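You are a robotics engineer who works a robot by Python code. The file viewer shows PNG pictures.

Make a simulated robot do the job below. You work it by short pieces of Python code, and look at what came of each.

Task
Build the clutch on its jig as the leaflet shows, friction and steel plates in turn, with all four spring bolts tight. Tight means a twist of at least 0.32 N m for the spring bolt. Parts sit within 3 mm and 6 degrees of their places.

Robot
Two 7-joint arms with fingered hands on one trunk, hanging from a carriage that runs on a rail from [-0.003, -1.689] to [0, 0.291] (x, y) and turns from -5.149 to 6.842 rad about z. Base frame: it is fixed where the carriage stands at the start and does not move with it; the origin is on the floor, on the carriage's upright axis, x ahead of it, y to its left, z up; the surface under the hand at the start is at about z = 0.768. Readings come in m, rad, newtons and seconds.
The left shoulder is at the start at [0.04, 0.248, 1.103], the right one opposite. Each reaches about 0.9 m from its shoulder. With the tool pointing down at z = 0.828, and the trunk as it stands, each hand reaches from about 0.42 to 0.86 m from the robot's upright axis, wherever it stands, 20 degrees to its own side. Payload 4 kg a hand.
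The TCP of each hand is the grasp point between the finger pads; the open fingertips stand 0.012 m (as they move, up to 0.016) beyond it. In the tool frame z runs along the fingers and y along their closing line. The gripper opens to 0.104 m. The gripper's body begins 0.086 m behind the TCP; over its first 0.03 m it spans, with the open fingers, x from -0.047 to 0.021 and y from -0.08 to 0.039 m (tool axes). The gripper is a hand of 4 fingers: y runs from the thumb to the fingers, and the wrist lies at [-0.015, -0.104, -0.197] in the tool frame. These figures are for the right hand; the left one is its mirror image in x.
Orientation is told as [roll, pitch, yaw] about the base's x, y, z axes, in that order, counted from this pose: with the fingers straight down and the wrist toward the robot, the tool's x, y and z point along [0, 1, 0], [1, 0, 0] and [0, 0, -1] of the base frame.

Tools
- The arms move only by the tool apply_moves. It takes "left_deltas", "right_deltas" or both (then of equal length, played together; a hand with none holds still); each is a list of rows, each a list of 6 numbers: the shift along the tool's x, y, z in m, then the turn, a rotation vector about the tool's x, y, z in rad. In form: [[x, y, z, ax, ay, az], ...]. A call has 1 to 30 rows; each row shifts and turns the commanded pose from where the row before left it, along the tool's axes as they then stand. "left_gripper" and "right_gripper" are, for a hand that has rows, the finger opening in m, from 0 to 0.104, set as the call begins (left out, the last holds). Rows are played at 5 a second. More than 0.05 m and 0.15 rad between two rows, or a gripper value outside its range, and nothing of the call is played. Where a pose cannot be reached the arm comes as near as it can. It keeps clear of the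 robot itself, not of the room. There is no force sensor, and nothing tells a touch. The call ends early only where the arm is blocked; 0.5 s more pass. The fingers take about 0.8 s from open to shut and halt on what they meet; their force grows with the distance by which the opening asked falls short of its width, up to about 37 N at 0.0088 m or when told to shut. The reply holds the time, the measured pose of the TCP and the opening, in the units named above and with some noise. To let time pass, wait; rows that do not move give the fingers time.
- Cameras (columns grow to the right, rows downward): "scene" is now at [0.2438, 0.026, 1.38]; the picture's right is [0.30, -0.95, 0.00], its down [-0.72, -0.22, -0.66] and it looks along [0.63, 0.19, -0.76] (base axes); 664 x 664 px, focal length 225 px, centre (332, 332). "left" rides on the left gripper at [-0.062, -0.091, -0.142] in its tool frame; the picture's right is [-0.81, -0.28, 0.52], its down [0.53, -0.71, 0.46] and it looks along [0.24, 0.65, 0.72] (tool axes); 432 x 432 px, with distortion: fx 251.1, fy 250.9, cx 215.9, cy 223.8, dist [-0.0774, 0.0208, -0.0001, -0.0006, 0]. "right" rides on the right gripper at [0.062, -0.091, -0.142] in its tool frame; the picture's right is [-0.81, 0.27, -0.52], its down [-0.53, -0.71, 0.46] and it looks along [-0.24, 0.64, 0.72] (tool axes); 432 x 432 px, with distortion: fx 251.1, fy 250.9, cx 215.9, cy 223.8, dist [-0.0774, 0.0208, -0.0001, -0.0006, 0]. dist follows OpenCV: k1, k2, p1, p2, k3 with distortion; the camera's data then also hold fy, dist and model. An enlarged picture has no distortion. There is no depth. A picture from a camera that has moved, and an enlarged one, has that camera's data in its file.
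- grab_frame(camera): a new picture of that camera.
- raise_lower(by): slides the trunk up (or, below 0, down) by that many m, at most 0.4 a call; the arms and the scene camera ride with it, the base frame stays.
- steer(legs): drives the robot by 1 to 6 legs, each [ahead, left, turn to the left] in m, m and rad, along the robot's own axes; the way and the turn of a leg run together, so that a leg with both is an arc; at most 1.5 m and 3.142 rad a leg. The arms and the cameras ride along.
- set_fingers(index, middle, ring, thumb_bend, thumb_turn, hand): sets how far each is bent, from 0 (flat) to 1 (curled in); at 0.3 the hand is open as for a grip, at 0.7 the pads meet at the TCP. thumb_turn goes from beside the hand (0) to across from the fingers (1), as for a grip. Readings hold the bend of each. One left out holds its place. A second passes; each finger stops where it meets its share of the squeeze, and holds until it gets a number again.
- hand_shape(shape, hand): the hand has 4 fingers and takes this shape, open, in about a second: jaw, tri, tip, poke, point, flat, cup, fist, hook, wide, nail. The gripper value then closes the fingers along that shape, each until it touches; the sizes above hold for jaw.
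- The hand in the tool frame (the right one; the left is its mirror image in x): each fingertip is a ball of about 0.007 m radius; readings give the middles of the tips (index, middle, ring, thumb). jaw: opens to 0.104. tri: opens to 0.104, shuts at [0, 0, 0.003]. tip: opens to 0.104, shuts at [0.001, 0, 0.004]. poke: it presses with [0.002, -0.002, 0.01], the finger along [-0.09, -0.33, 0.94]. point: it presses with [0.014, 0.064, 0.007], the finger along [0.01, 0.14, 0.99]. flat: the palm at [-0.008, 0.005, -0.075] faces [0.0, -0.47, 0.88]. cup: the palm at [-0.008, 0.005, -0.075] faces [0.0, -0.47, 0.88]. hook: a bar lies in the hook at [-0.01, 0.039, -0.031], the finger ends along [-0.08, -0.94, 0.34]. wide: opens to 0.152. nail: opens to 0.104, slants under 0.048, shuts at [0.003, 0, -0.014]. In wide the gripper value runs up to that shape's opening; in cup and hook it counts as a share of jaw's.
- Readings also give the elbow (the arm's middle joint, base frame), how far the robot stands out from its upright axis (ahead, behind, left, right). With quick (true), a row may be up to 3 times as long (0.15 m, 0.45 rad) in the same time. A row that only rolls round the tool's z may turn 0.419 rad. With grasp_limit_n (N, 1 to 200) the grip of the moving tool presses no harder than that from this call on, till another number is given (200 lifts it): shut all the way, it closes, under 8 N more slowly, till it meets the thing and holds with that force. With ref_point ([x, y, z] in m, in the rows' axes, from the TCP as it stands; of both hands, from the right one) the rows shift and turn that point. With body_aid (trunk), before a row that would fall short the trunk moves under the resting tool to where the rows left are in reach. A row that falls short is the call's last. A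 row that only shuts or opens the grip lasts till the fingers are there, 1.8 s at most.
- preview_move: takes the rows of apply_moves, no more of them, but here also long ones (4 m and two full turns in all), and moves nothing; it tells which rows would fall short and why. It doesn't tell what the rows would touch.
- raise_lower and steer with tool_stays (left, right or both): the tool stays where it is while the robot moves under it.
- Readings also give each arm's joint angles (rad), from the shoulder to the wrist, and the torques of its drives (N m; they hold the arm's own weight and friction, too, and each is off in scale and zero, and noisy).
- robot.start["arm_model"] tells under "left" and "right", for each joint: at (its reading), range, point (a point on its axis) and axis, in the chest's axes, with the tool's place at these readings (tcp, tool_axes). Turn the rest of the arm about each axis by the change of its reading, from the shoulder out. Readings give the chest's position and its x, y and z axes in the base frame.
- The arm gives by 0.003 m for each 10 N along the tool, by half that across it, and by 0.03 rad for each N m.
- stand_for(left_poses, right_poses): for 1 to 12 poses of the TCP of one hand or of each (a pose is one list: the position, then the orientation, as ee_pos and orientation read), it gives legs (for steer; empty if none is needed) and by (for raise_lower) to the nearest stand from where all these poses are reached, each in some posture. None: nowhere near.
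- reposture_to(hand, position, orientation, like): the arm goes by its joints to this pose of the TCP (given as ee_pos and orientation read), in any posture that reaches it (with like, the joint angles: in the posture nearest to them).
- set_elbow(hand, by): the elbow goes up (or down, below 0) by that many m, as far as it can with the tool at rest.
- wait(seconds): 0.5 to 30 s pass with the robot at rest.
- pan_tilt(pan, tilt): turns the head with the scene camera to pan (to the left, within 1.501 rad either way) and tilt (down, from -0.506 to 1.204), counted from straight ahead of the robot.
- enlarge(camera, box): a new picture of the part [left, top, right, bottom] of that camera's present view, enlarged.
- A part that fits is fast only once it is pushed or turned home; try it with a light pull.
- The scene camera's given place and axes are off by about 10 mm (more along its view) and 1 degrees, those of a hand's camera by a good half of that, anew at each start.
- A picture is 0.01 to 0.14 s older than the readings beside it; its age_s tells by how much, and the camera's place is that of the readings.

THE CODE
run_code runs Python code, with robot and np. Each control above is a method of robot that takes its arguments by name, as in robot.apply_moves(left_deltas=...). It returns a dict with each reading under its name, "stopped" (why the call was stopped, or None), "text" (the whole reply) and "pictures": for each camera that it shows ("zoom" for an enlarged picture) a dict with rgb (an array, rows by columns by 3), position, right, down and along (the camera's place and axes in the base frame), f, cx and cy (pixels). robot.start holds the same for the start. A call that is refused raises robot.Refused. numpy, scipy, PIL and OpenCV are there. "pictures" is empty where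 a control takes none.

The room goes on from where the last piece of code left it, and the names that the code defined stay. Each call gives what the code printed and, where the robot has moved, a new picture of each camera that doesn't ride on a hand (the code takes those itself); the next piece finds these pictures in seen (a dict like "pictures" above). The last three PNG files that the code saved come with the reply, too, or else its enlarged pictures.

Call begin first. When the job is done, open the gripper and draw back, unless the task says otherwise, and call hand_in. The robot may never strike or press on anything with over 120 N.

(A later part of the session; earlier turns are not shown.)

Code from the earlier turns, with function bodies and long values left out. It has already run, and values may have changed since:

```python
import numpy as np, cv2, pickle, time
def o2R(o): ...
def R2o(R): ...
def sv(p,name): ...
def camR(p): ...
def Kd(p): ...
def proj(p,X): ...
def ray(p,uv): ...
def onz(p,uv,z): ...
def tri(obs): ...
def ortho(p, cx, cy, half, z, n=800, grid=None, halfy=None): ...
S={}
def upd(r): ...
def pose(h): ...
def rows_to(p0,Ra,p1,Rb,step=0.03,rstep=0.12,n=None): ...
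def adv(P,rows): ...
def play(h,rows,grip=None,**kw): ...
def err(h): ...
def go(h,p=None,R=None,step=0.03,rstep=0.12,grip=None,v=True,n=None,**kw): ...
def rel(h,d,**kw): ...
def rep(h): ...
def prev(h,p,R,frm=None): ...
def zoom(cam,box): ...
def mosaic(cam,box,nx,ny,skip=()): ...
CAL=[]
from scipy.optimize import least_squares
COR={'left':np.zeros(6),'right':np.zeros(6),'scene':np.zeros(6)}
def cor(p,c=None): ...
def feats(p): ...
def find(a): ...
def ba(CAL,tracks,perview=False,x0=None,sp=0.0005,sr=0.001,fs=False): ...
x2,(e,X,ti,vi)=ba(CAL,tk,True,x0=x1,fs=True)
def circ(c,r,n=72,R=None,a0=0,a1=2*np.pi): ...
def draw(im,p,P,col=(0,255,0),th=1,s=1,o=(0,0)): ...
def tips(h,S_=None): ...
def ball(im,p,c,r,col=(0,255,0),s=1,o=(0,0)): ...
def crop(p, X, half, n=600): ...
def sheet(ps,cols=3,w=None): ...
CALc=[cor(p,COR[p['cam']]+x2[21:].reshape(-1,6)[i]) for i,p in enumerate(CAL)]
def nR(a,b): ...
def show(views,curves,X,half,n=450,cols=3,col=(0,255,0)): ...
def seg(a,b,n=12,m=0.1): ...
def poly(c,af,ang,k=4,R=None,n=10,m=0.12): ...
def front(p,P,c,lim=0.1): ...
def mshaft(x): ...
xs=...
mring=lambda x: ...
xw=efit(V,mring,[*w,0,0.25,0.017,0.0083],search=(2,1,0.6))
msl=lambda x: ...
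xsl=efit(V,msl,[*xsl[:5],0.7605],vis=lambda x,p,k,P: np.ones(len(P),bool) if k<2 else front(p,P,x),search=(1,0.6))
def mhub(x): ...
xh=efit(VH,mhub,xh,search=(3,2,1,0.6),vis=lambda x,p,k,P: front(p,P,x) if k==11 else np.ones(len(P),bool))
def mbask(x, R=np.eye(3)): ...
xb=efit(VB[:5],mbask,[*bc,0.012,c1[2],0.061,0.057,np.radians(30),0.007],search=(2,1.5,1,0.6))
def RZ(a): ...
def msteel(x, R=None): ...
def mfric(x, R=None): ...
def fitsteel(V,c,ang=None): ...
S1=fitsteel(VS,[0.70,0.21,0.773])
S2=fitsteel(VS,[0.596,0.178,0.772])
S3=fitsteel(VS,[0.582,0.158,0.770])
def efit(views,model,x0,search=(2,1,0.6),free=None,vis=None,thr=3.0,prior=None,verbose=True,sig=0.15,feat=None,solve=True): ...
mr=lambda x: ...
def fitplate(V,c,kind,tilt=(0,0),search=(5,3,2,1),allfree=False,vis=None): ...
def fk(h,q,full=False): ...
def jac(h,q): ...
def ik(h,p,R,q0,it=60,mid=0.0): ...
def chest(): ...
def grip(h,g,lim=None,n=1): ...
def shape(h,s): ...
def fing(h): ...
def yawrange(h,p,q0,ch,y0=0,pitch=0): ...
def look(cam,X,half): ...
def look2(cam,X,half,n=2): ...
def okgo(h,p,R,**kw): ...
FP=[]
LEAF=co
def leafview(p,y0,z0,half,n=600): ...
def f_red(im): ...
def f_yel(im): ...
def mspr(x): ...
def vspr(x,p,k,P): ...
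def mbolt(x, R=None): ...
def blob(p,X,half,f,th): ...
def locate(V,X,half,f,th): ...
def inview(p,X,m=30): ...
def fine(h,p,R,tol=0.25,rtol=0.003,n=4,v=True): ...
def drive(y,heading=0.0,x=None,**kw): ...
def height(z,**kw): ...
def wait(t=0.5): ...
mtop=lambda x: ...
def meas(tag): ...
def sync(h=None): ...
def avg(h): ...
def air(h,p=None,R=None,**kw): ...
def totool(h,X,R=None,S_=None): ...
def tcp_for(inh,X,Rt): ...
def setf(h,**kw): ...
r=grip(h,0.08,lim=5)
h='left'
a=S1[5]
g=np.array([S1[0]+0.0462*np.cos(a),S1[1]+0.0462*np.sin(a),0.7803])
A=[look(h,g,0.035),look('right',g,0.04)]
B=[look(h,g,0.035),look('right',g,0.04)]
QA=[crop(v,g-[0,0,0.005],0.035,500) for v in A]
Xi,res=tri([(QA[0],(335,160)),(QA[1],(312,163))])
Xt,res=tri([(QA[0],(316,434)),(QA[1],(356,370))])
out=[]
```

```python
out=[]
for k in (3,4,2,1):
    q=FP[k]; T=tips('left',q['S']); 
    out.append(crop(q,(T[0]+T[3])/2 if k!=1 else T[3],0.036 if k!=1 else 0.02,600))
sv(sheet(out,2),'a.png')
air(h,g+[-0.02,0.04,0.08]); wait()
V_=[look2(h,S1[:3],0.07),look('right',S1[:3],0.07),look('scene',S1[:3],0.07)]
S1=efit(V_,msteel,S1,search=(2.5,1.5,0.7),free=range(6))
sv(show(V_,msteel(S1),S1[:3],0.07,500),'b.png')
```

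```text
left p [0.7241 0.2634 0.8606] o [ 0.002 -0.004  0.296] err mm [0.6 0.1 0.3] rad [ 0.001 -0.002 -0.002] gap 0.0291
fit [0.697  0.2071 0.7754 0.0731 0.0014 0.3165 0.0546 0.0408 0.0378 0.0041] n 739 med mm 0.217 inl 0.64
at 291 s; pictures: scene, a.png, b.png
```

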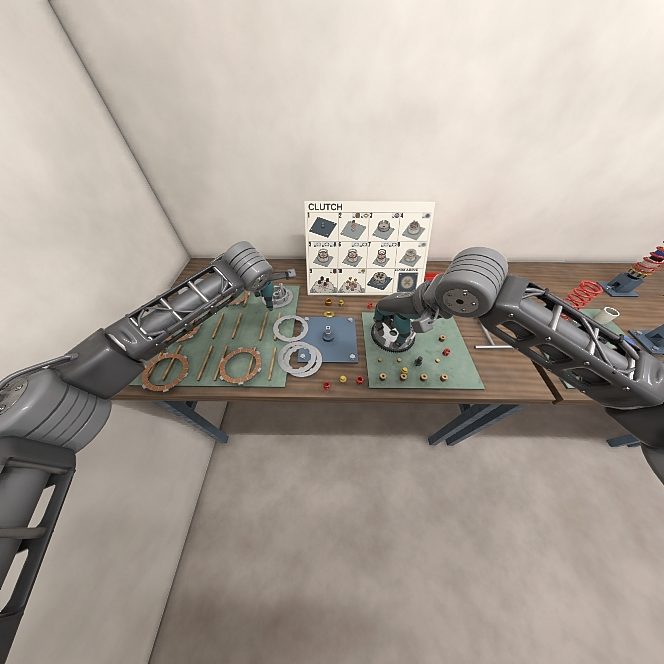

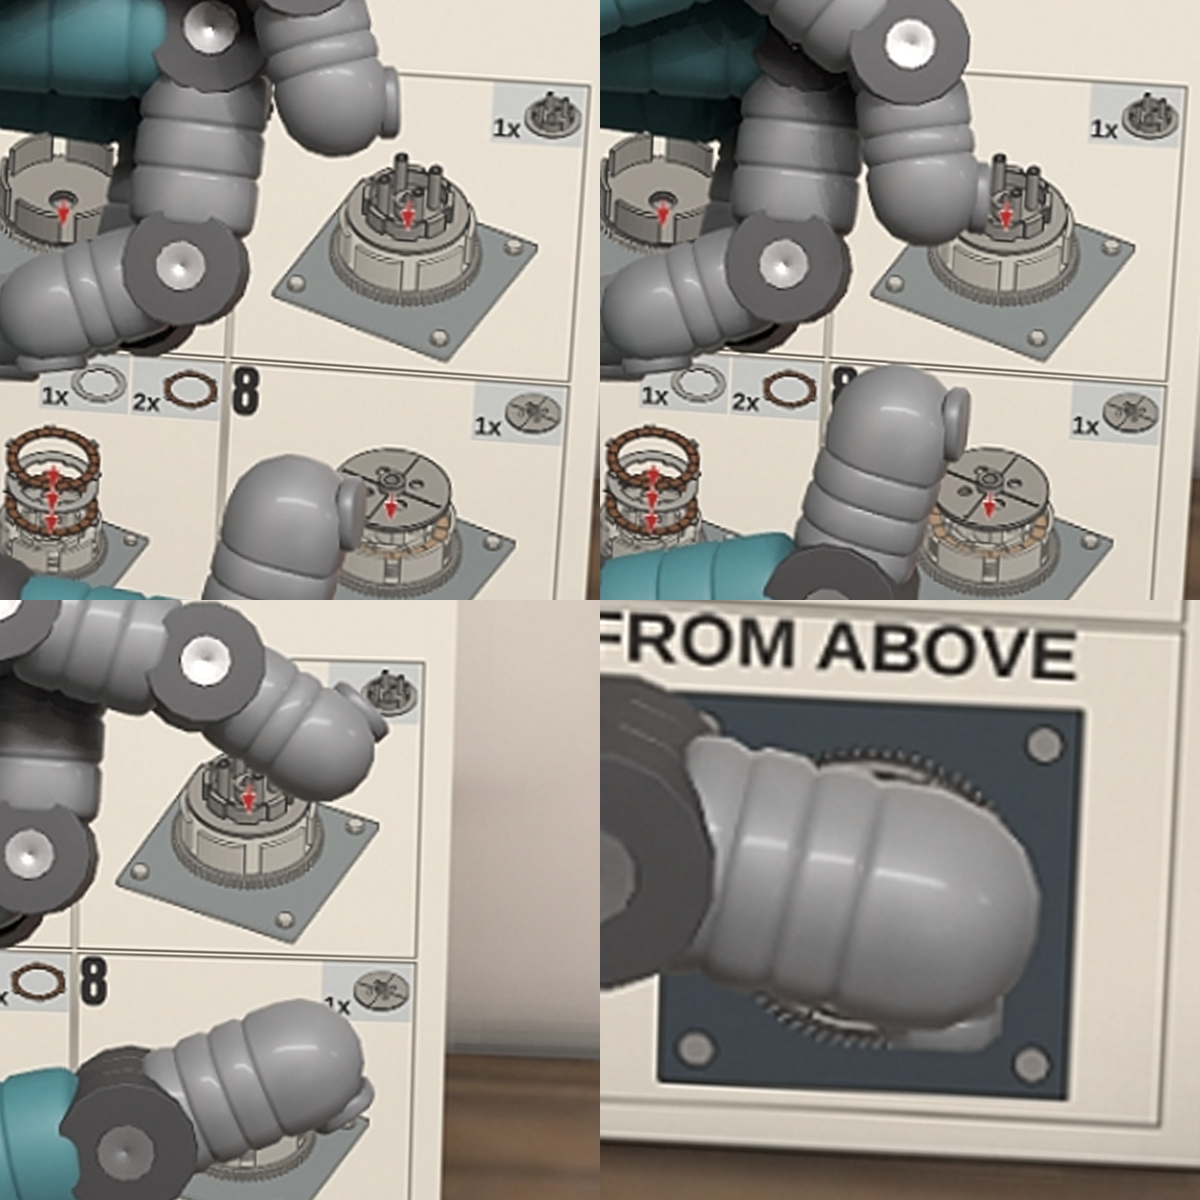

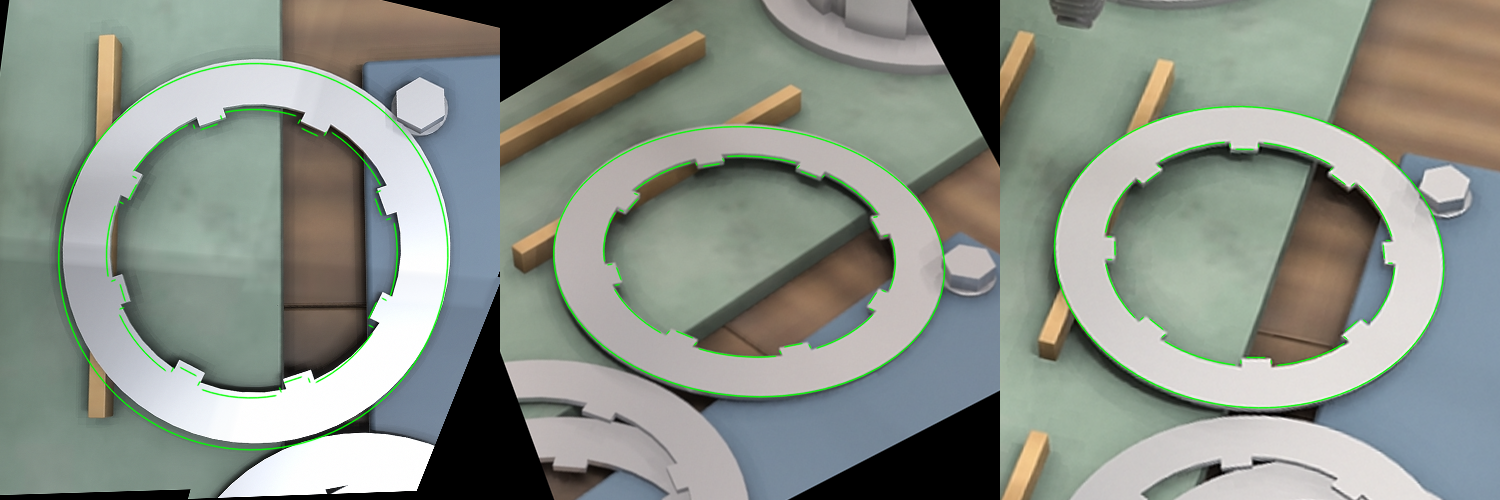

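```python
Vall=CALc[:13]
JB=[]
for c in ([0.7345,0.1595],[0.7345,0.018],[0.5935,0.1595],[0.5935,0.018]):
    Vv=[p for p in Vall if inview(p,[*c,0.776])]
    mh=lambda x: poly(x[:3],x[4],x[3],6,None,6,0.2)
    x_=efit(Vv,mh,[c[0]+0.001,c[1],0.776,0.0,0.013],search=(2,1,0.5)); JB.append(x_)
def rect(x,n=40,m=0.04): # cx cy z lx ly ang
    R=RZ(x[5]); Vt=[np.array(x[:3])+R@[sx*x[3]/2,sy*x[4]/2,0] for sx,sy in((1,1),(-1,1),(-1,-1),(1,-1))]
    return [seg(Vt[i],Vt[(i+1)%4],n,m) for i in range(4)]
def visfar(x,p,k,P): # silhouette edges only (side face hidden)
    nrm=[[0,1],[-1,0],[0,-1],[1,0]][k]
    return (p['position'][:2]-P[:,:2])@np.array(nrm)<0
JP=efit(Vall,rect,[0.6654,0.0888,0.768,0.17,0.17,0],search=(2,1,0.5),vis=visfar,free=[0,1,3,4,5])
JP=efit(Vall,rect,JP,search=(0.7,0.5),vis=visfar)
STK=[]
for c in ([0.7035,0.4385],[0.7035,0.379],[0.7035,0.295],[0.7035,0.251],[0.568,0.431],[0.568,0.388],[0.568,0.303],[0.568,0.243]):
    Vv=[p for p in CALc if inview(p,[*c,0.774])]
    x_=efit(Vv,lambda x:rect(x,14,0.15),[c[0]+0.003,c[1]-0.001,0.774,0.11,0.005,0],search=(2,1,0.5),free=[0,1,2,3,4]); STK.append(x_)
cur=sum([poly(x[:3],x[4],x[3],6,None,6,0.2) for x in JB],[])+rect(JP)+sum([rect(x) for x in STK],[])
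sv(show([CALc[k] for k in (3,10)],cur,[0.66,0.2,0.77],0.2,900),'a.png')
```

```text
fit [ 0.7375  0.1607  0.7743 -0.2082  0.0138] n 376 med mm 0.251 inl 0.59
fit [ 0.7373  0.0167  0.7744 -0.348   0.0142] n 396 med mm 0.138 inl 0.78
fit [0.5935 0.1607 0.7742 0.033  0.014 ] n 284 med mm 0.328 inl 0.47
fit [0.5932 0.0168 0.7743 0.3644 0.0142] n 293 med mm 0.169 inl 0.70
fit [ 0.6661  0.0875  0.768   0.1724  0.172  -0.0013] n 823 med mm 0.111 inl 0.81
fit [ 0.6663  0.0874  0.7671  0.1733  0.1726 -0.0018] n 820 med mm 0.076 inl 0.90
fit [0.7062 0.4365 0.7755 0.1083 0.004  0.    ] n 160 med mm 0.100 inl 0.78
fit [0.7055 0.3763 0.7756 0.1092 0.0041 0.    ] n 232 med mm 0.109 inl 0.78
fit [0.7084 0.2952 0.7714 0.1134 0.005  0.    ] n 275 med mm 0.134 inl 0.65
fit [0.7057 0.2488 0.7753 0.1102 0.0038 0.    ] n 235 med mm 0.179 inl 0.66
fit [0.5695 0.4287 0.775  0.1106 0.0038 0.    ] n 150 med mm 0.085 inl 0.73
fit [0.5706 0.3874 0.7723 0.1103 0.0036 0.    ] n 215 med mm 0.228 inl 0.59
fit [0.5717 0.3032 0.7697 0.1117 0.0049 0.    ] n 274 med mm 0.220 inl 0.60
fit [0.5719 0.2426 0.7713 0.1098 0.0047 0.    ] n 281 med mm 0.142 inl 0.70
at 291 s; pictures: a.png
```

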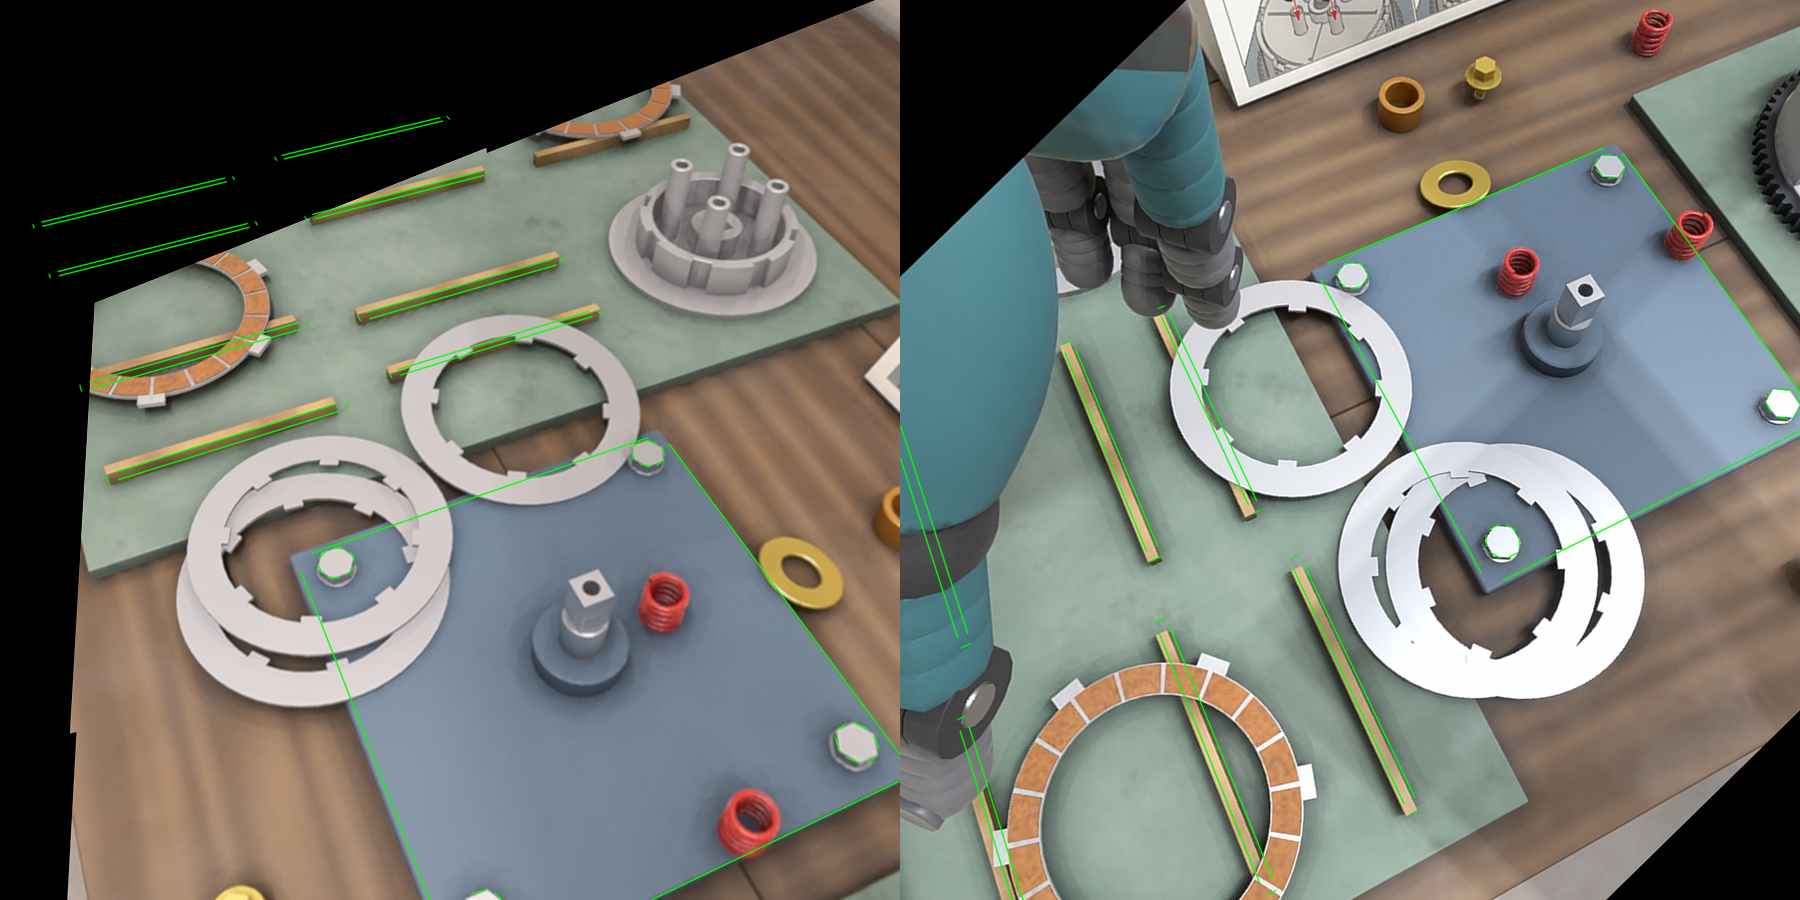

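```python
CAL2=[]
air('right',[0.58,-0.22,0.98],[0,0,0],v=False)
PL=[([0.66,0.16,0.88],[0,0,-1.2]),([0.68,0.15,0.89],[0.4,0,-0.8]),([0.66,0.14,0.89],[-0.4,0.2,-0.5]),([0.68,0.12,0.89],[0,-0.45,-0.2]),([0.66,0.14,0.88],[0,0.45,0]),([0.68,0.13,0.89],[0.45,0,0.2]),([0.66,0.17,0.89],[-0.45,0,0.3]),([0.68,0.16,0.88],[0,0.1,0.8]),([0.68,0.18,0.89],[0,-0.3,1.1]),([0.70,0.22,0.88],[0,0,0.3])]
def rnd(h,PL,skip):
    for p_,o_ in PL:
        try: air(h,p_,o_,v=False)
        except RuntimeError as ex: print('skip',p_,o_,str(ex)[:90]); continue
        wait(); print(h,S[h+'_elbow'],err(h)[0].round(1))
        CAL2.append(mosaic(h,[0,0,432,432],3,3,skip=skip))
rnd('left',PL,[(0,1),(0,2)])
air('left',[0.64,0.32,0.97],[0,0,0],v=False); wait(); print(S['left_elbow'])
CAL2.append(mosaic('scene',[170,200,500,420],3,2))
PR=[([p_[0],0.178-p_[1],p_[2]],[-o_[0],o_[1],-o_[2]]) for p_,o_ in PL]
rnd('right',PR,[(2,1),(2,2)])
air('right',[0.58,-0.22,0.98],[0,0,0],v=False)
upd(robot.pan_tilt(pan=0.15,tilt=0.75)); CAL2.append(mosaic('scene',[200,230,530,450],3,2))
upd(robot.pan_tilt(pan=-0.3,tilt=1.05)); CAL2.append(mosaic('scene',[110,150,440,370],3,2))
upd(robot.pan_tilt(pan=0.0,tilt=0.85)); CAL2.append(mosaic('scene',[170,200,500,420],3,2))
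sv(sheet(CAL2,6,300),'a.png'); print(len(CAL2))
```

```text
left [0.3389, 0.4444, 1.008] [-0.8  0.5  0.4]
left [0.3402, 0.4518, 1.0329] [-1.4  1.2 -0.5]
left [0.3455, 0.4295, 1.0122] [ 0.3  0.5 -1.7]
left [0.3237, 0.4728, 0.9871] [-1.1 -0.   0. ]
left [0.3656, 0.3529, 1.0421] [-0.9 -0.2 -0. ]
left [0.3635, 0.3067, 1.0606] [0.  0.2 1.2]
left [0.3118, 0.4985, 0.9952] [-0.5 -1.2  0.6]
left [0.3627, 0.3582, 1.0392] [-0.2  0.3 -0.1]
left [0.3679, 0.315, 1.0453] [-0.5 -0.5  0.4]
left [0.3438, 0.4485, 1.0429] [ 0.   0.6 -0.7]
[0.2768, 0.5508, 1.0647]
right [0.3453, -0.2696, 1.008] [-0.3 -0.2 -0.5]
right [0.3469, -0.2793, 1.0291] [-1.  -0.1 -0.1]
right [0.3495, -0.2554, 1.0142] [-0.  -0.4 -0.3]
right [0.3291, -0.2945, 0.9858] [-0.1  0.1 -0.2]
right [0.3646, -0.174, 1.0423] [-0.7  0.3  0.6]
right [0.3644, -0.1302, 1.0618] [1.3 0.5 0.5]
right [0.3163, -0.3236, 0.9796] [-0.4  0.7  0.8]
right [0.3623, -0.1781, 1.0285] [0.5 0.2 0.5]
right [0.3617, -0.1348, 1.036] [ 0.4 -0.9  0.8]
right [0.347, -0.2714, 1.0277] [ 0.7  0.2 -0.1]
24
at 349 s; pictures: scene, a.png
```

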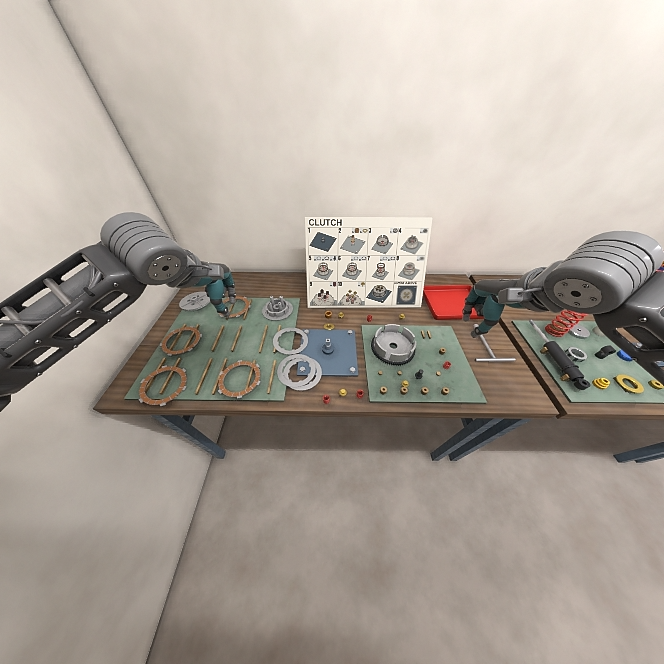

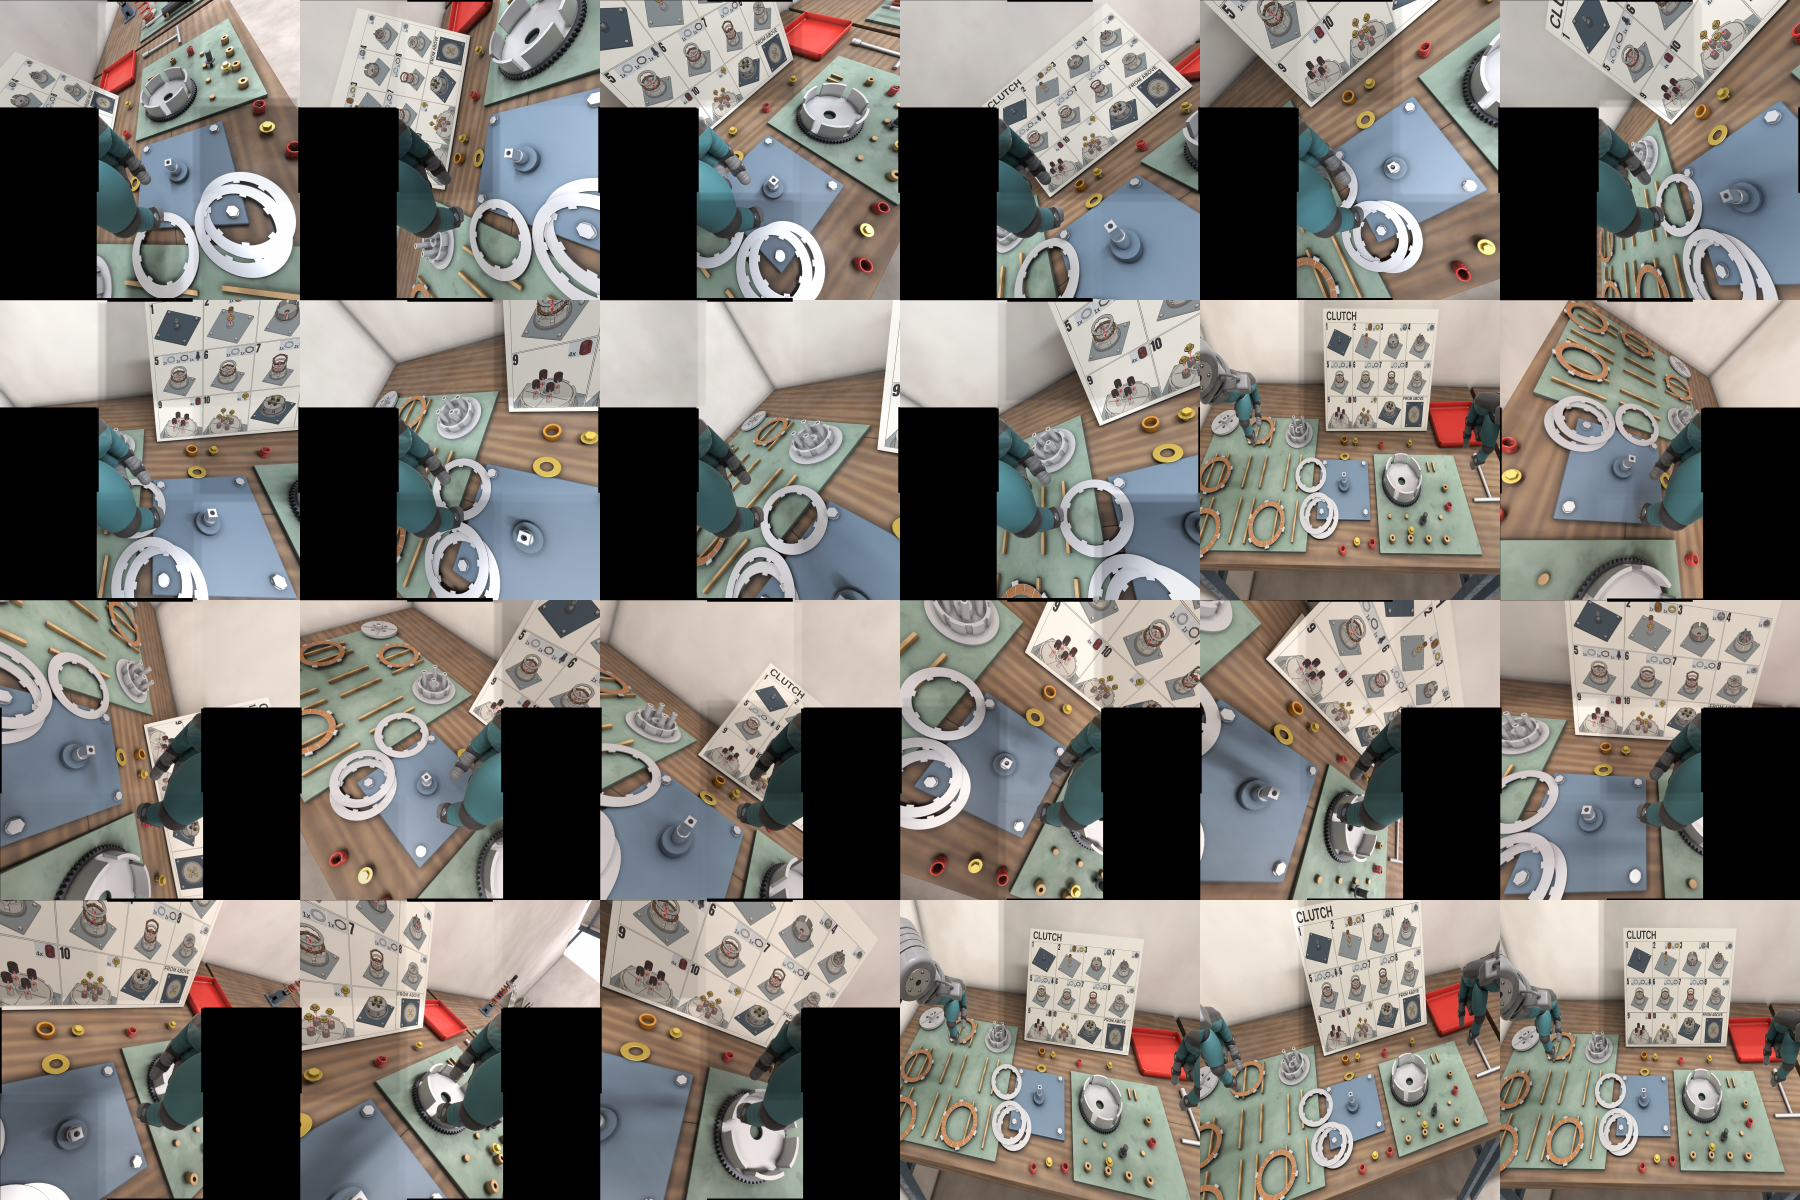

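```python
from scipy.spatial import cKDTree
ALL=CAL+CAL2; pickle.dump(ALL,open('cal.pkl','wb'))
u_=np.array([-LEAF[1],-1,0]); u_/=np.linalg.norm(u_); n_=np.array([1,-LEAF[1],-LEAF[2]]); n_/=np.linalg.norm(n_); v_=np.cross(n_,u_); v_*=-np.sign(v_[2])
planes=[(np.array([LEAF[0]+LEAF[1]*0.2+LEAF[2]*0.28,0.2,1.04]),u_,v_,0.48,0.34,0.0005,0.005),(np.array([0.92,0.62,0.770]),np.array([0,-1.,0]),np.array([-1.,0,0]),0.98,0.45,0.0005,0.012)]
sift=cv2.SIFT_create(nfeatures=4000,contrastThreshold=0.015)
def feats2(p):
    p=cor(p); out=[]
    for o,u,v,W,H,s,rad in planes:
        jj,ii=np.meshgrid(np.arange(int(W/s)),np.arange(int(H/s))); Xw=o+jj[...,None]*s*u+ii[...,None]*s*v
        dep=(Xw-p['position'])@p['along']; uv=proj(p,Xw).astype(np.float32); uv[dep<0.02]=-10
        im=cv2.remap(cv2.GaussianBlur(p['rgb'],(0,0),0.6),uv[...,0],uv[...,1],cv2.INTER_LINEAR)
        m=cv2.erode((im.max(2)>0).astype(np.uint8),np.ones((21,21),np.uint8))
        k,d=sift.detectAndCompute(cv2.cvtColor(im,cv2.COLOR_RGB2GRAY),m)
        if len(k)<5: out.append(None); continue
        pt=np.array([x.pt for x in k])-0.25; sz=np.array([x.size for x in k]); kp=sz<14
        out.append((proj(p,o+pt[kp,:1]*s*u+pt[kp,1:]*s*v),d[kp],pt[kp]*s))
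    return out
t=time.time(); F=[feats2(p) for p in ALL]; print(time.time()-t)
AC=[cor(p) for p in ALL]; par={}
for i in range(len(ALL)):
  for j in range(i+1,len(ALL)):
    for k in (0,1):
        if F[i][k] is None or F[j][k] is None: continue
        (a,da,pa),(b,db,pb)=F[i][k],F[j][k]
        if len(a)<5 or len(b)<5: continue
        D=(da**2).sum(1)[:,None]+(db**2).sum(1)[None]-2*da@db.T
        ib=D.argmin(1); ia=np.arange(len(a)); d1=D[ia,ib]; d2=np.partition(D,1,axis=1)[:,1]
        good=(d1<0.55*d2)&(D.argmin(0)[ib]==ia)&(np.linalg.norm(pa-pb[ib],axis=1)<planes[k][6]*1.5)
        for x,y in zip(ia[good],ib[good]): par[find((i,k,int(x)))]=find((j,k,int(y)))
tr={}
for a in list(par): tr.setdefault(find(a),[]).append(a)
tracks2=[[(i,F[i][k][0][x]) for i,k,x in v] for v in tr.values() if len(set(i for i,_,_ in v))==len(v) and len(v)>=4]
print(len(tracks2),time.time()-t,np.bincount([i for t_ in tracks2 for i,_ in t_]))
```

```text
85.32344341278076
5341 139.5475766658783 [1308 1466  497  912 1479 1628 1008 1960 1481 1827 1779 1478  131 2423  650 1710 1513 2100  757  862 1593  395  166  580 2867  194  574  766  711  980 1299
 1755 1212 1080 1509 2748 2564 2768]
at 349 s; pictures: none, as the robot has not moved
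```

```python
t=time.time()
isleaf=[tri([(AC[i],u) for i,u in t_])[0][2]>0.79 for t_ in tracks2]
tk2=[t_ for k,t_ in enumerate(tracks2) if (not isleaf[k]) or k%2==0]; print(len(tk2))
x3,(e,X,ti,vi)=ba(ALL,tk2,True,x0=x2,sp=0.0006*3,sr=0.001*3); print(x3[:18].reshape(3,6),np.median(np.linalg.norm(e,axis=1)),time.time()-t)
bad=set(ti[np.linalg.norm(e,axis=1)>1.5]); tk2=[t_ for k,t_ in enumerate(tk2) if k not in bad]; print(len(tk2))
x3,(e,X,ti,vi)=ba(ALL,tk2,True,x0=x3,sp=0.0006*3,sr=0.001*3); print(x3[:18].reshape(3,6),np.median(np.linalg.norm(e,axis=1)),time.time()-t)
print((x3[21:].reshape(-1,6)*1000).round(1)); print(np.bincount(vi))
```

```text
3666
[[ 0.001  -0.0069  0.0049  0.0065 -0.0024  0.0066]
 [-0.     -0.0037  0.0037 -0.0035 -0.0021  0.0032]
 [ 0.0009  0.0041  0.0002  0.004   0.0034 -0.0104]] 0.21582463782223937 101.04109072685242
2883
[[ 0.0009 -0.0069  0.0049  0.0067 -0.0023  0.0064]
 [-0.0001 -0.0037  0.0036 -0.0035 -0.002   0.0031]
 [ 0.001   0.0039  0.0002  0.0038  0.0032 -0.0105]] 0.17247838962590614 160.137220621109
[[-0.2 -1.   0.5  1.5  1.  -0.9]
 [-0.6  0.2 -0.7 -0.4  0.4 -0.7]
 [ 0.3 -1.2 -0.2  0.3  1.4 -0.2]
 [ 0.4 -0.6 -0.6  0.5 -0.8  1.3]
 [-0.5  0.3 -0.3 -0.8 -1.7  0.3]
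 [ 0.1  0.5  0.1 -0.1 -0.5  0.6]
 [-0.4  0.3  0.4  0.4 -0.9  0.5]
 [-0.5  0.2 -0.2 -0.3 -1.2  0.1]
 [ 0.8 -0.7 -0.2  0.3  0.7 -1.6]
 [ 0.   0.1  0.3 -0.5  0.4 -0.3]
 [-0.7 -0.1  0.   0.8 -0.2  0.9]
 [-0.3 -0.6  1.2 -0.2  0.1 -0.3]
 [-0.7  0.9  0.5  1.8  0.5 -0.4]
 [ 0.4 -0.1  0.2 -0.   0.1 -0.1]
 [ 0.2  0.3  0.3 -0.2  0.9  0.2]
 [-0.9 -0.5  0.1 -2.2 -1.6 -0.3]
 [ 0.9 -0.1  0.3  1.2 -0.  -0.5]
 [ 0.9  0.7  0.1  0.3 -0.1 -0.6]
 [ 1.  -0.5 -0.3  0.3  1.2  1.2]
 [-0.5  0.3 -0.5 -1.5 -0.8  1.1]
 [ 0.7 -0.2 -0.7  0.2 -0.2  0.4]
 [-0.1  0.2 -1.1  0.1 -0.2  0.3]
 [-0.9 -0.4 -0.2 -0.4  0.3 -0.2]
 [ 0.2  0.3  0.4  0.1  0.3  0.1]
 [-0.2 -0.  -0.1 -0.2 -0.   0.1]
 [ 0.4  0.4  0.7 -0.3  0.6  1.8]
 [ 0.3 -0.2 -0.4  0.1  0.5 -0. ]
 [ 0.6  0.1  0.4  0.1 -2.5 -1.3]
 [ 0.6 -0.1  0.5  2.   0.4  0.2]
 [-0.6  0.4  0.2 -0.7 -0.4 -1.4]
 [-1.5 -1.2  0.5  0.3  0.3  1.4]
 [ 0.4  1.  -0.8 -0.8  1.9 -0.8]
 [-0.3 -0.2  0.2 -1.6  0.3 -0.8]
 [-0.1  1.   0.4 -0.6  0.6  0.5]
 [ 1.2  0.3 -0.8  0.2 -0.6 -0.5]
 [ 0.  -0.3  0.3 -0.1  0.1  0. ]
 [-0.2  0.5 -0.5  0.4 -0.3 -0.2]
 [-0.  -0.1  0.1 -0.1  0.   0.1]]
[ 663  755  266  484  772  822  569 1058  830  943  985  806  105 1312  338  876  788 1112  441  504  856  209   84  313 1629  104  285  409  387  535  677
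  904  641  552  784 1550 1414 1549]
at 349 s; pictures: none, as the robot has not moved
```

```python
for i,k in enumerate(['left','right','scene']): COR[k]=x3[6*i:6*i+6].copy()
AC=[cor(p,COR[p['cam']]+x3[21:].reshape(-1,6)[i]) for i,p in enumerate(ALL)]
lib13=r'''
def shifted(p,d):
    q=dict(cor(p)); q['position']=q['position']+d; return q
def jfit(views,model,x0,free,search=(2,1,0.6),vis=None,thr=3.0,prior=None,verbose=True,sig=0.15,sv_=0.6,d0=None,feat=None):
    """as efit, but every view may shift (prior sv_ mm); returns x and the shifted views"""
    x=np.array(x0,float); free=list(free); views=[cor(p) for p in views]; nv=len(views)
    D=np.zeros((nv,3)) if d0 is None else np.array(d0,float)
    sg=np.array([0.3 if p['cam']=='scene' else sv_ for p in views])[:,None]/1000
    for sr in search:
        efit([shifted(p,d) for p,d in zip(views,D)],model,x,search=(sr,),free=free[:1] or [0],vis=vis,thr=thr,verbose=False,solve=False,feat=feat); obs=efit.obs
        def rs(y,raw=False):
            z=x.copy(); z[free]=y[:len(free)]; Dd=y[len(free):].reshape(nv,3); P=np.vstack(model(z))
            o=[((proj(views[vi],P[ix]-Dd[vi])-q)*n).sum(1)/sc for vi,ix,q,n,sc,_ in obs]
            if raw: return o
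            e=np.concatenate(o); fs=max(sig,sr*0.2); e=np.sign(e)*fs*np.sqrt(np.log1p((e/fs)**2))
            o=[e,(Dd/sg).ravel()*0.4]
            if prior is not None: o.append(np.asarray(prior(z))*0.4)
            return np.concatenate(o)
        y=least_squares(rs,np.r_[x[free],D.ravel()],x_scale=0.001,max_nfev=15,ftol=1e-5).x; x[free]=y[:len(free)]; D=y[len(free):].reshape(nv,3)
    o=rs(y,True); e=np.concatenate(o); jfit.D=D; jfit.inl=np.mean(np.abs(e)<0.3); jfit.n=len(e)
    if verbose: print('jfit',x[free].round(4),'n',[len(a) for a in o],'med %.3f inl %.2f'%(np.median(np.abs(e)),jfit.inl),'D',(D*1000).round(1).tolist())
    return x,[shifted(p,d) for p,d in zip(views,D)]
'''
open('lib13.py','w').write(lib13); exec(lib13)
Vs=[AC[k] for k in (1,3,4,5,10,11,14,15,16,17,18,19,20,25,26,28,29,30,31,32)]
xs=efit(Vs,mshaft,xs,vis=lambda x,p,k,P: np.ones(len(P),bool) if k<5 else front(p,P,x),search=(1.5,0.8,0.4)); JIG=xs[:2].copy()
Vw=[AC[k] for k in (1,3,4,5,10,11,17,18,19,20,21,23,29,30,31,32,33,34)]
xw=efit(Vw,mring,xw,search=(1.5,0.8,0.4))
xsl=efit(Vw,msl,xsl,vis=lambda x,p,k,P: np.ones(len(P),bool) if k<2 else front(p,P,x),search=(1.5,0.8,0.4))
xh=efit([AC[k] for k in (1,2,3,7,11,12,21,22,23,27,28,35,37)],mhub,xh,search=(1.5,0.8,0.5),vis=lambda x,p,k,P: front(p,P,x) if k==11 else np.ones(len(P),bool),free=[0,1,2,3,4,7,8,9,10,11,12,13,14])
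xb=efit([AC[k] for k in (0,5,6,9,13,14,16,24,37)],mbask,xb,search=(1.5,0.8,0.5))
VS=[AC[k] for k in (14,16,18,20,21,25,27,29,37)]
S2=efit(VS,msteel,S2,search=(1.5,0.8,0.5),free=range(6)); S3=efit(VS,msteel,S3,search=(1.5,0.8,0.5),free=range(6))
S1=efit([AC[k] for k in (14,15,22,23,25,26,27,29,37)],msteel,S1,search=(3,1.5,0.8,0.5),free=range(6))
sv(show([AC[k] for k in (19,17,30,32,31,28)],mshaft(xs),[*JIG,0.798],0.03,500),'a.png')
```

```text
fit [ 0.6655  0.0891  0.8161  0.0117 -0.0014  0.0031  0.7968  0.0083  0.7796  0.0181  0.7691] n 2590 med mm 0.068 inl 0.96
fit [0.768  0.0874 0.7659 0.0005 0.2467 0.018  0.0086] n 1479 med mm 0.074 inl 0.98
fit [0.8231 0.0903 0.7754 0.012  0.0086 0.7605] n 1826 med mm 0.071 inl 0.98
fit [ 0.844   0.2739  0.816   0.024  -0.7877  0.0029  0.0029  0.7722  0.0545  0.7902  0.0404  0.0341  0.7861  0.0121  0.013 ] n 6119 med mm 0.100 inl 0.89
fit [ 0.6775 -0.1136  0.7794  0.0122  0.812   0.0606  0.056   0.5294  0.0069] n 2469 med mm 0.059 inl 0.98
fit [0.5925 0.1783 0.7713 0.0009 0.0006 0.3683 0.0546 0.0409 0.0379 0.0041] n 2132 med mm 0.062 inl 0.97
fit [ 0.5835  0.1603  0.7697  0.0009 -0.0002  0.6909  0.0546  0.0408  0.0378  0.0041] n 1751 med mm 0.060 inl 0.97
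fit [ 0.6988  0.2082  0.7741  0.0855 -0.0019  0.3164  0.0546  0.0408  0.0378  0.0041] n 2467 med mm 0.067 inl 0.97
at 349 s; pictures: a.png
```

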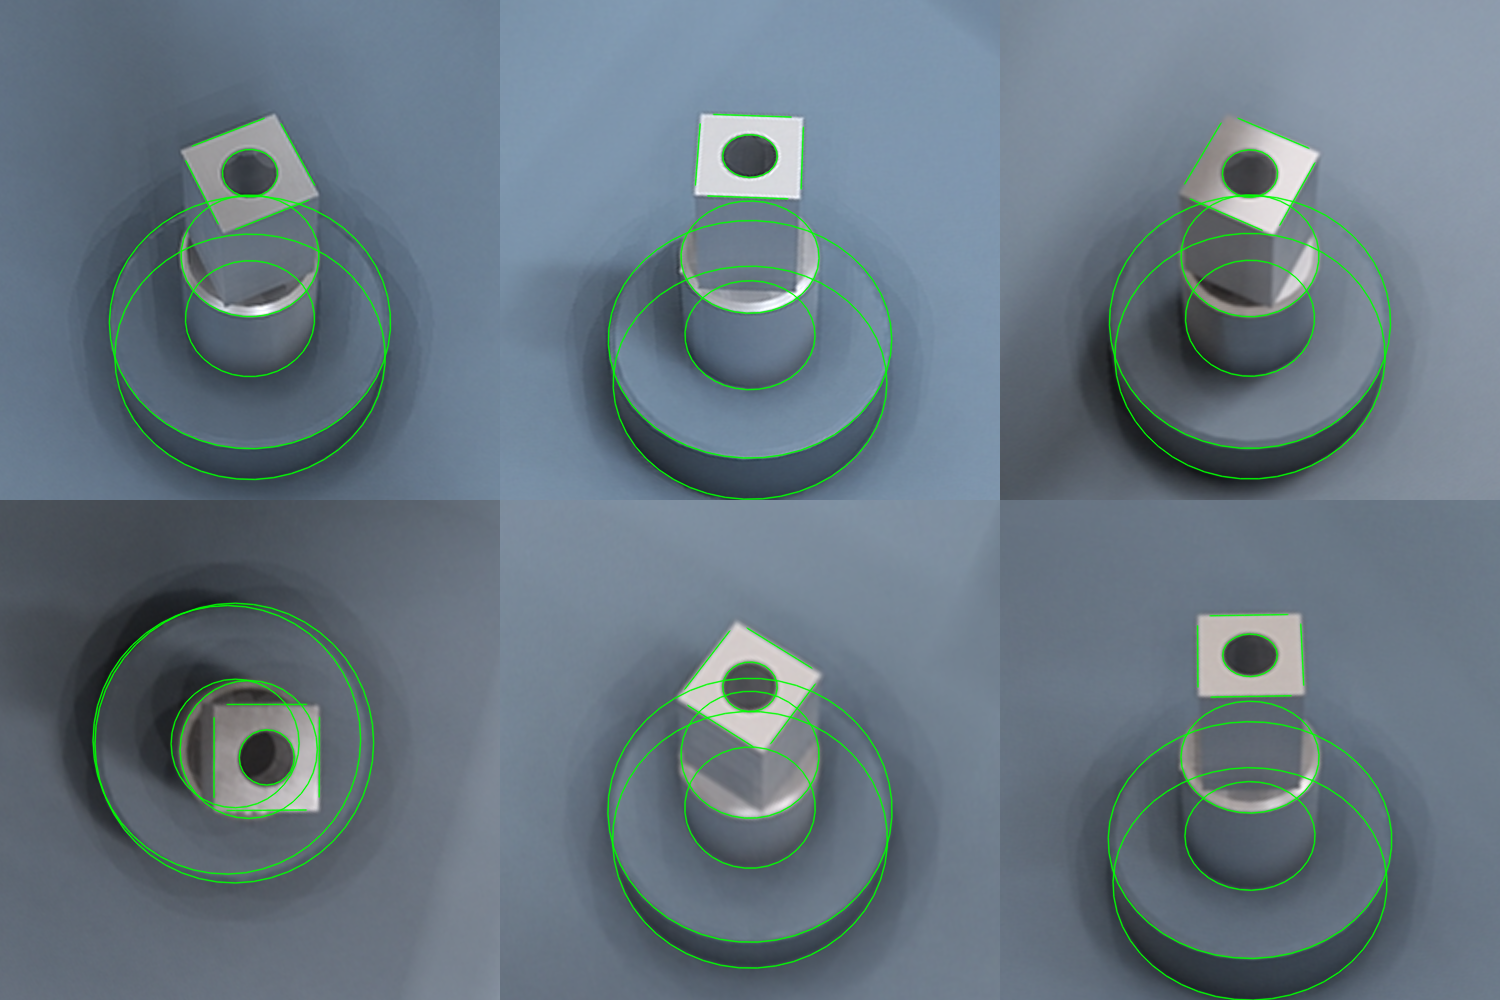

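```python
h='left'; shape(h,'nail'); grip(h,0.028,n=2); fing(h)
air('right',[0.72,0.02,0.86],[0.45,0,1.0],v=False)
a=S1[5]; g=np.array([S1[0]+0.0462*np.cos(a),S1[1]+0.0462*np.sin(a),0.768]); Rg=o2R([0,0,a])
T=np.array(S[h+'_fingertips']); mid=(T[0]+T[3])/2; print(mid); gt=g-Rg@[mid[0],0,0]
air(h,gt+[-0.02,0.02,0.10],Rg,v=False); air(h,gt+[0,0,0.04],v=False); air(h,gt+[0,0,0.02],v=False); air(h,gt+[0,0,0.008]); 
go(h,gt+[0,0,-0.002],step=0.005); wait(); fing(h)
A=[look(h,g,0.04),look('right',g,0.04)]
sv(sheet([crop(v,g+[0,0,0.005],0.035,600) for v in A],2),'a.png')
```

```text
left nail gap 0.0273 bend [0.71, 0.93, 0.95, 0.5, 1.0] tips mm [[-2.3, 20.9, -13.4], [8.8, -4.1, -46.9], [25.0, -7.2, -54.7], [-1.9, -22.1, -14.9]]
Traceback (most recent call last):
  File "code44", line 3, in <module>
    air('right',[0.72,0.02,0.86],[0.45,0,1.0],v=False)
    ~~~^^^^^^^^^^^^^^^^^^^^^^^^^^^^^^^^^^^^^^^^^^^^^^^
RuntimeError: right hand would fall short: row 8 (row 8: the arm is stretched; short by 0.028 m and 0.105 rad; no clear posture reaches the last pose from here; it does with the tool turned by [0.087, -0.489, -0.157] rad about the base axes; with body_aid the robot looks for a place from which the rows are in reach)
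right fingertips at the last pose, as now bent (base frame): [[0.731, 0.039, 0.856], [0.742, 0.001, 0.898], [0.756, -0.012, 0.9], [0.707, 0.001, 0.857]]
at 352 s; pictures: scene
```

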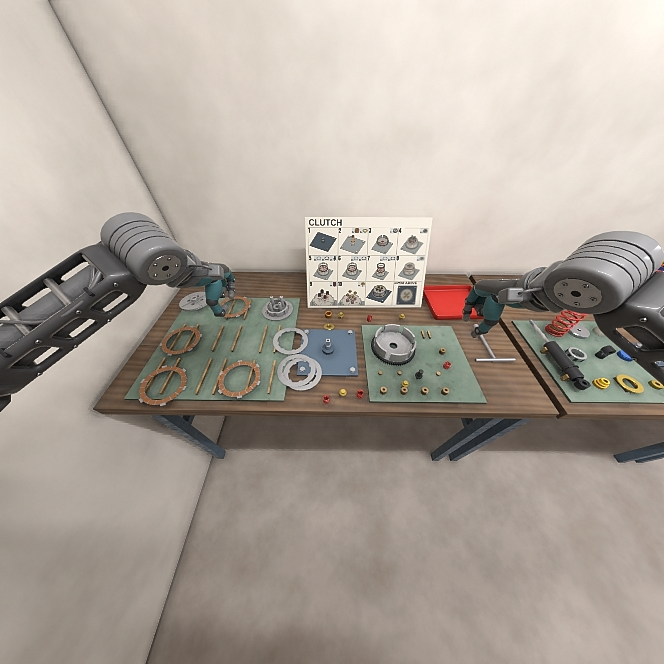

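```python
air('right',[0.67,0.0,0.86],[0,-0.6,0.85],v=False); print(S['right_elbow'])
a=S1[5]; g=np.array([S1[0]+0.0462*np.cos(a),S1[1]+0.0462*np.sin(a),0.768]); Rg=o2R([0,0,a])
T=np.array(S[h+'_fingertips']); mid=(T[0]+T[3])/2; print(mid); gt=g-Rg@[mid[0],0,0]
air(h,gt+[-0.02,0.02,0.10],Rg,v=False); air(h,gt+[0,0,0.04],v=False); air(h,gt+[0,0,0.02],v=False); air(h,gt+[0,0,0.008]); 
go(h,gt+[0,0,-0.002],step=0.005); wait(); fing(h)
A=[look(h,g,0.04),look('right',g,0.04)]
sv(sheet([crop(v,g+[0,0,0.005],0.035,600) for v in A],2),'a.png')
```

```text
[0.2745, -0.3719, 0.9624]
[-0.0019 -0.0008 -0.0143]
left p [0.7413 0.2229 0.776 ] o [-0.002 -0.001  0.318] err mm [-0.8 -1.5  0. ] rad [-0.001 -0.     0.001] gap 0.0278
left p [0.7417 0.2265 0.7662] o [-0.002 -0.001  0.318] err mm [-0.4  2.1  0.2] rad [-0.001 -0.     0.001] gap 0.0278
left nail gap 0.0278 bend [0.71, 0.93, 0.95, 0.5, 1.0] tips mm [[-2.0, 20.6, -13.7], [8.8, -4.1, -46.9], [25.0, -7.2, -54.7], [-1.9, -22.1, -14.9]]
at 361 s; pictures: scene, a.png
```

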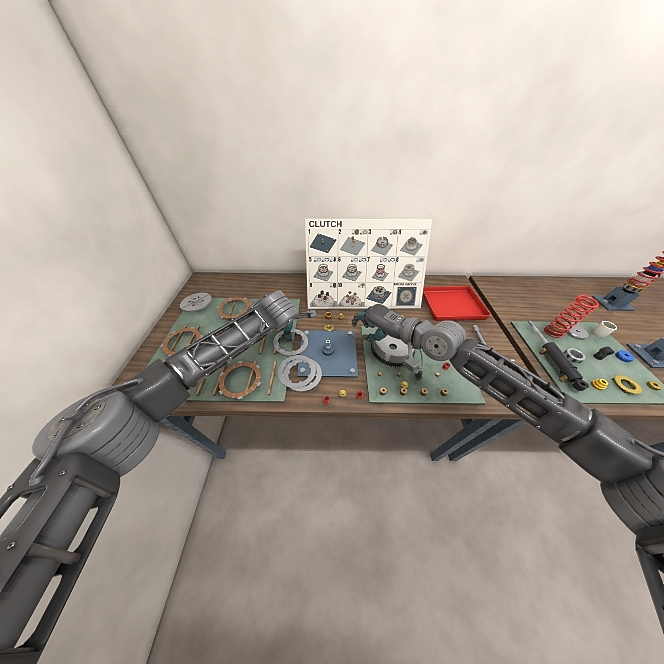

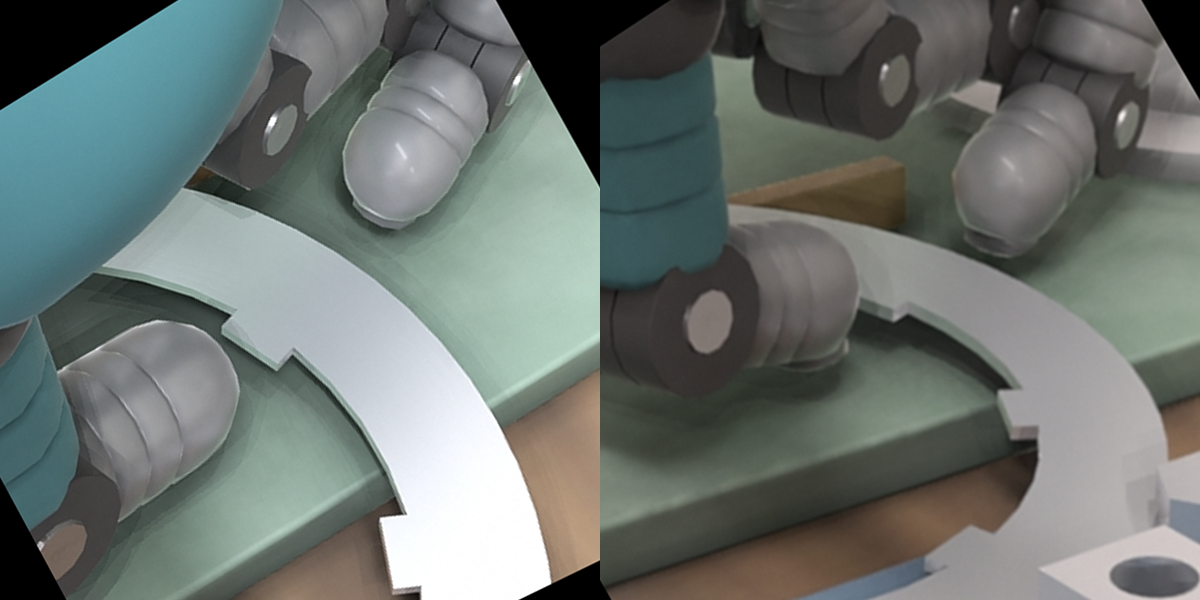

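```python
grip(h,0.0,lim=7); wait(); fing(h); rep(h)
B=[look(h,g,0.04),look('right',g,0.04)]
rel(h,[0,0,0.016],step=0.004); wait(); fing(h)
C=[look(h,S1[:3]+[0.01,0,0.016],0.07),look('right',S1[:3]+[0.01,0,0.016],0.07)]
sv(sheet([crop(v,g+[0,0,0.005],0.035,600) for v in B]+[crop(v,S1[:3]+[0.01,0,0.016],0.07,600) for v in C],2),'a.png')
```

```text
left nail gap 0.0097 bend [0.74, 0.99, 1.0, 0.5, 1.0] tips mm [[-4.6, 10.8, -14.4], [9.1, -3.7, -57.1], [24.8, -4.5, -65.2], [-2.9, -15.2, -15.3]]
left p [0.7417 0.2265 0.7665] o [-0.002 -0.003  0.318] err mm [-0.4  2.1  0.5] rad [-0.    -0.002  0.001] gap 0.0097
left p [0.7422 0.2255 0.7829] o [-0.002 -0.003  0.318] err mm [0.1 1.1 0.9] rad [-0.    -0.002  0.001] gap 0.0097
left nail gap 0.0097 bend [0.74, 1.0, 1.0, 0.5, 1.0] tips mm [[-4.6, 10.8, -14.4], [9.1, -4.0, -57.6], [25.1, -5.0, -65.7], [-3.0, -14.9, -14.7]]
at 365 s; pictures: scene, a.png
```

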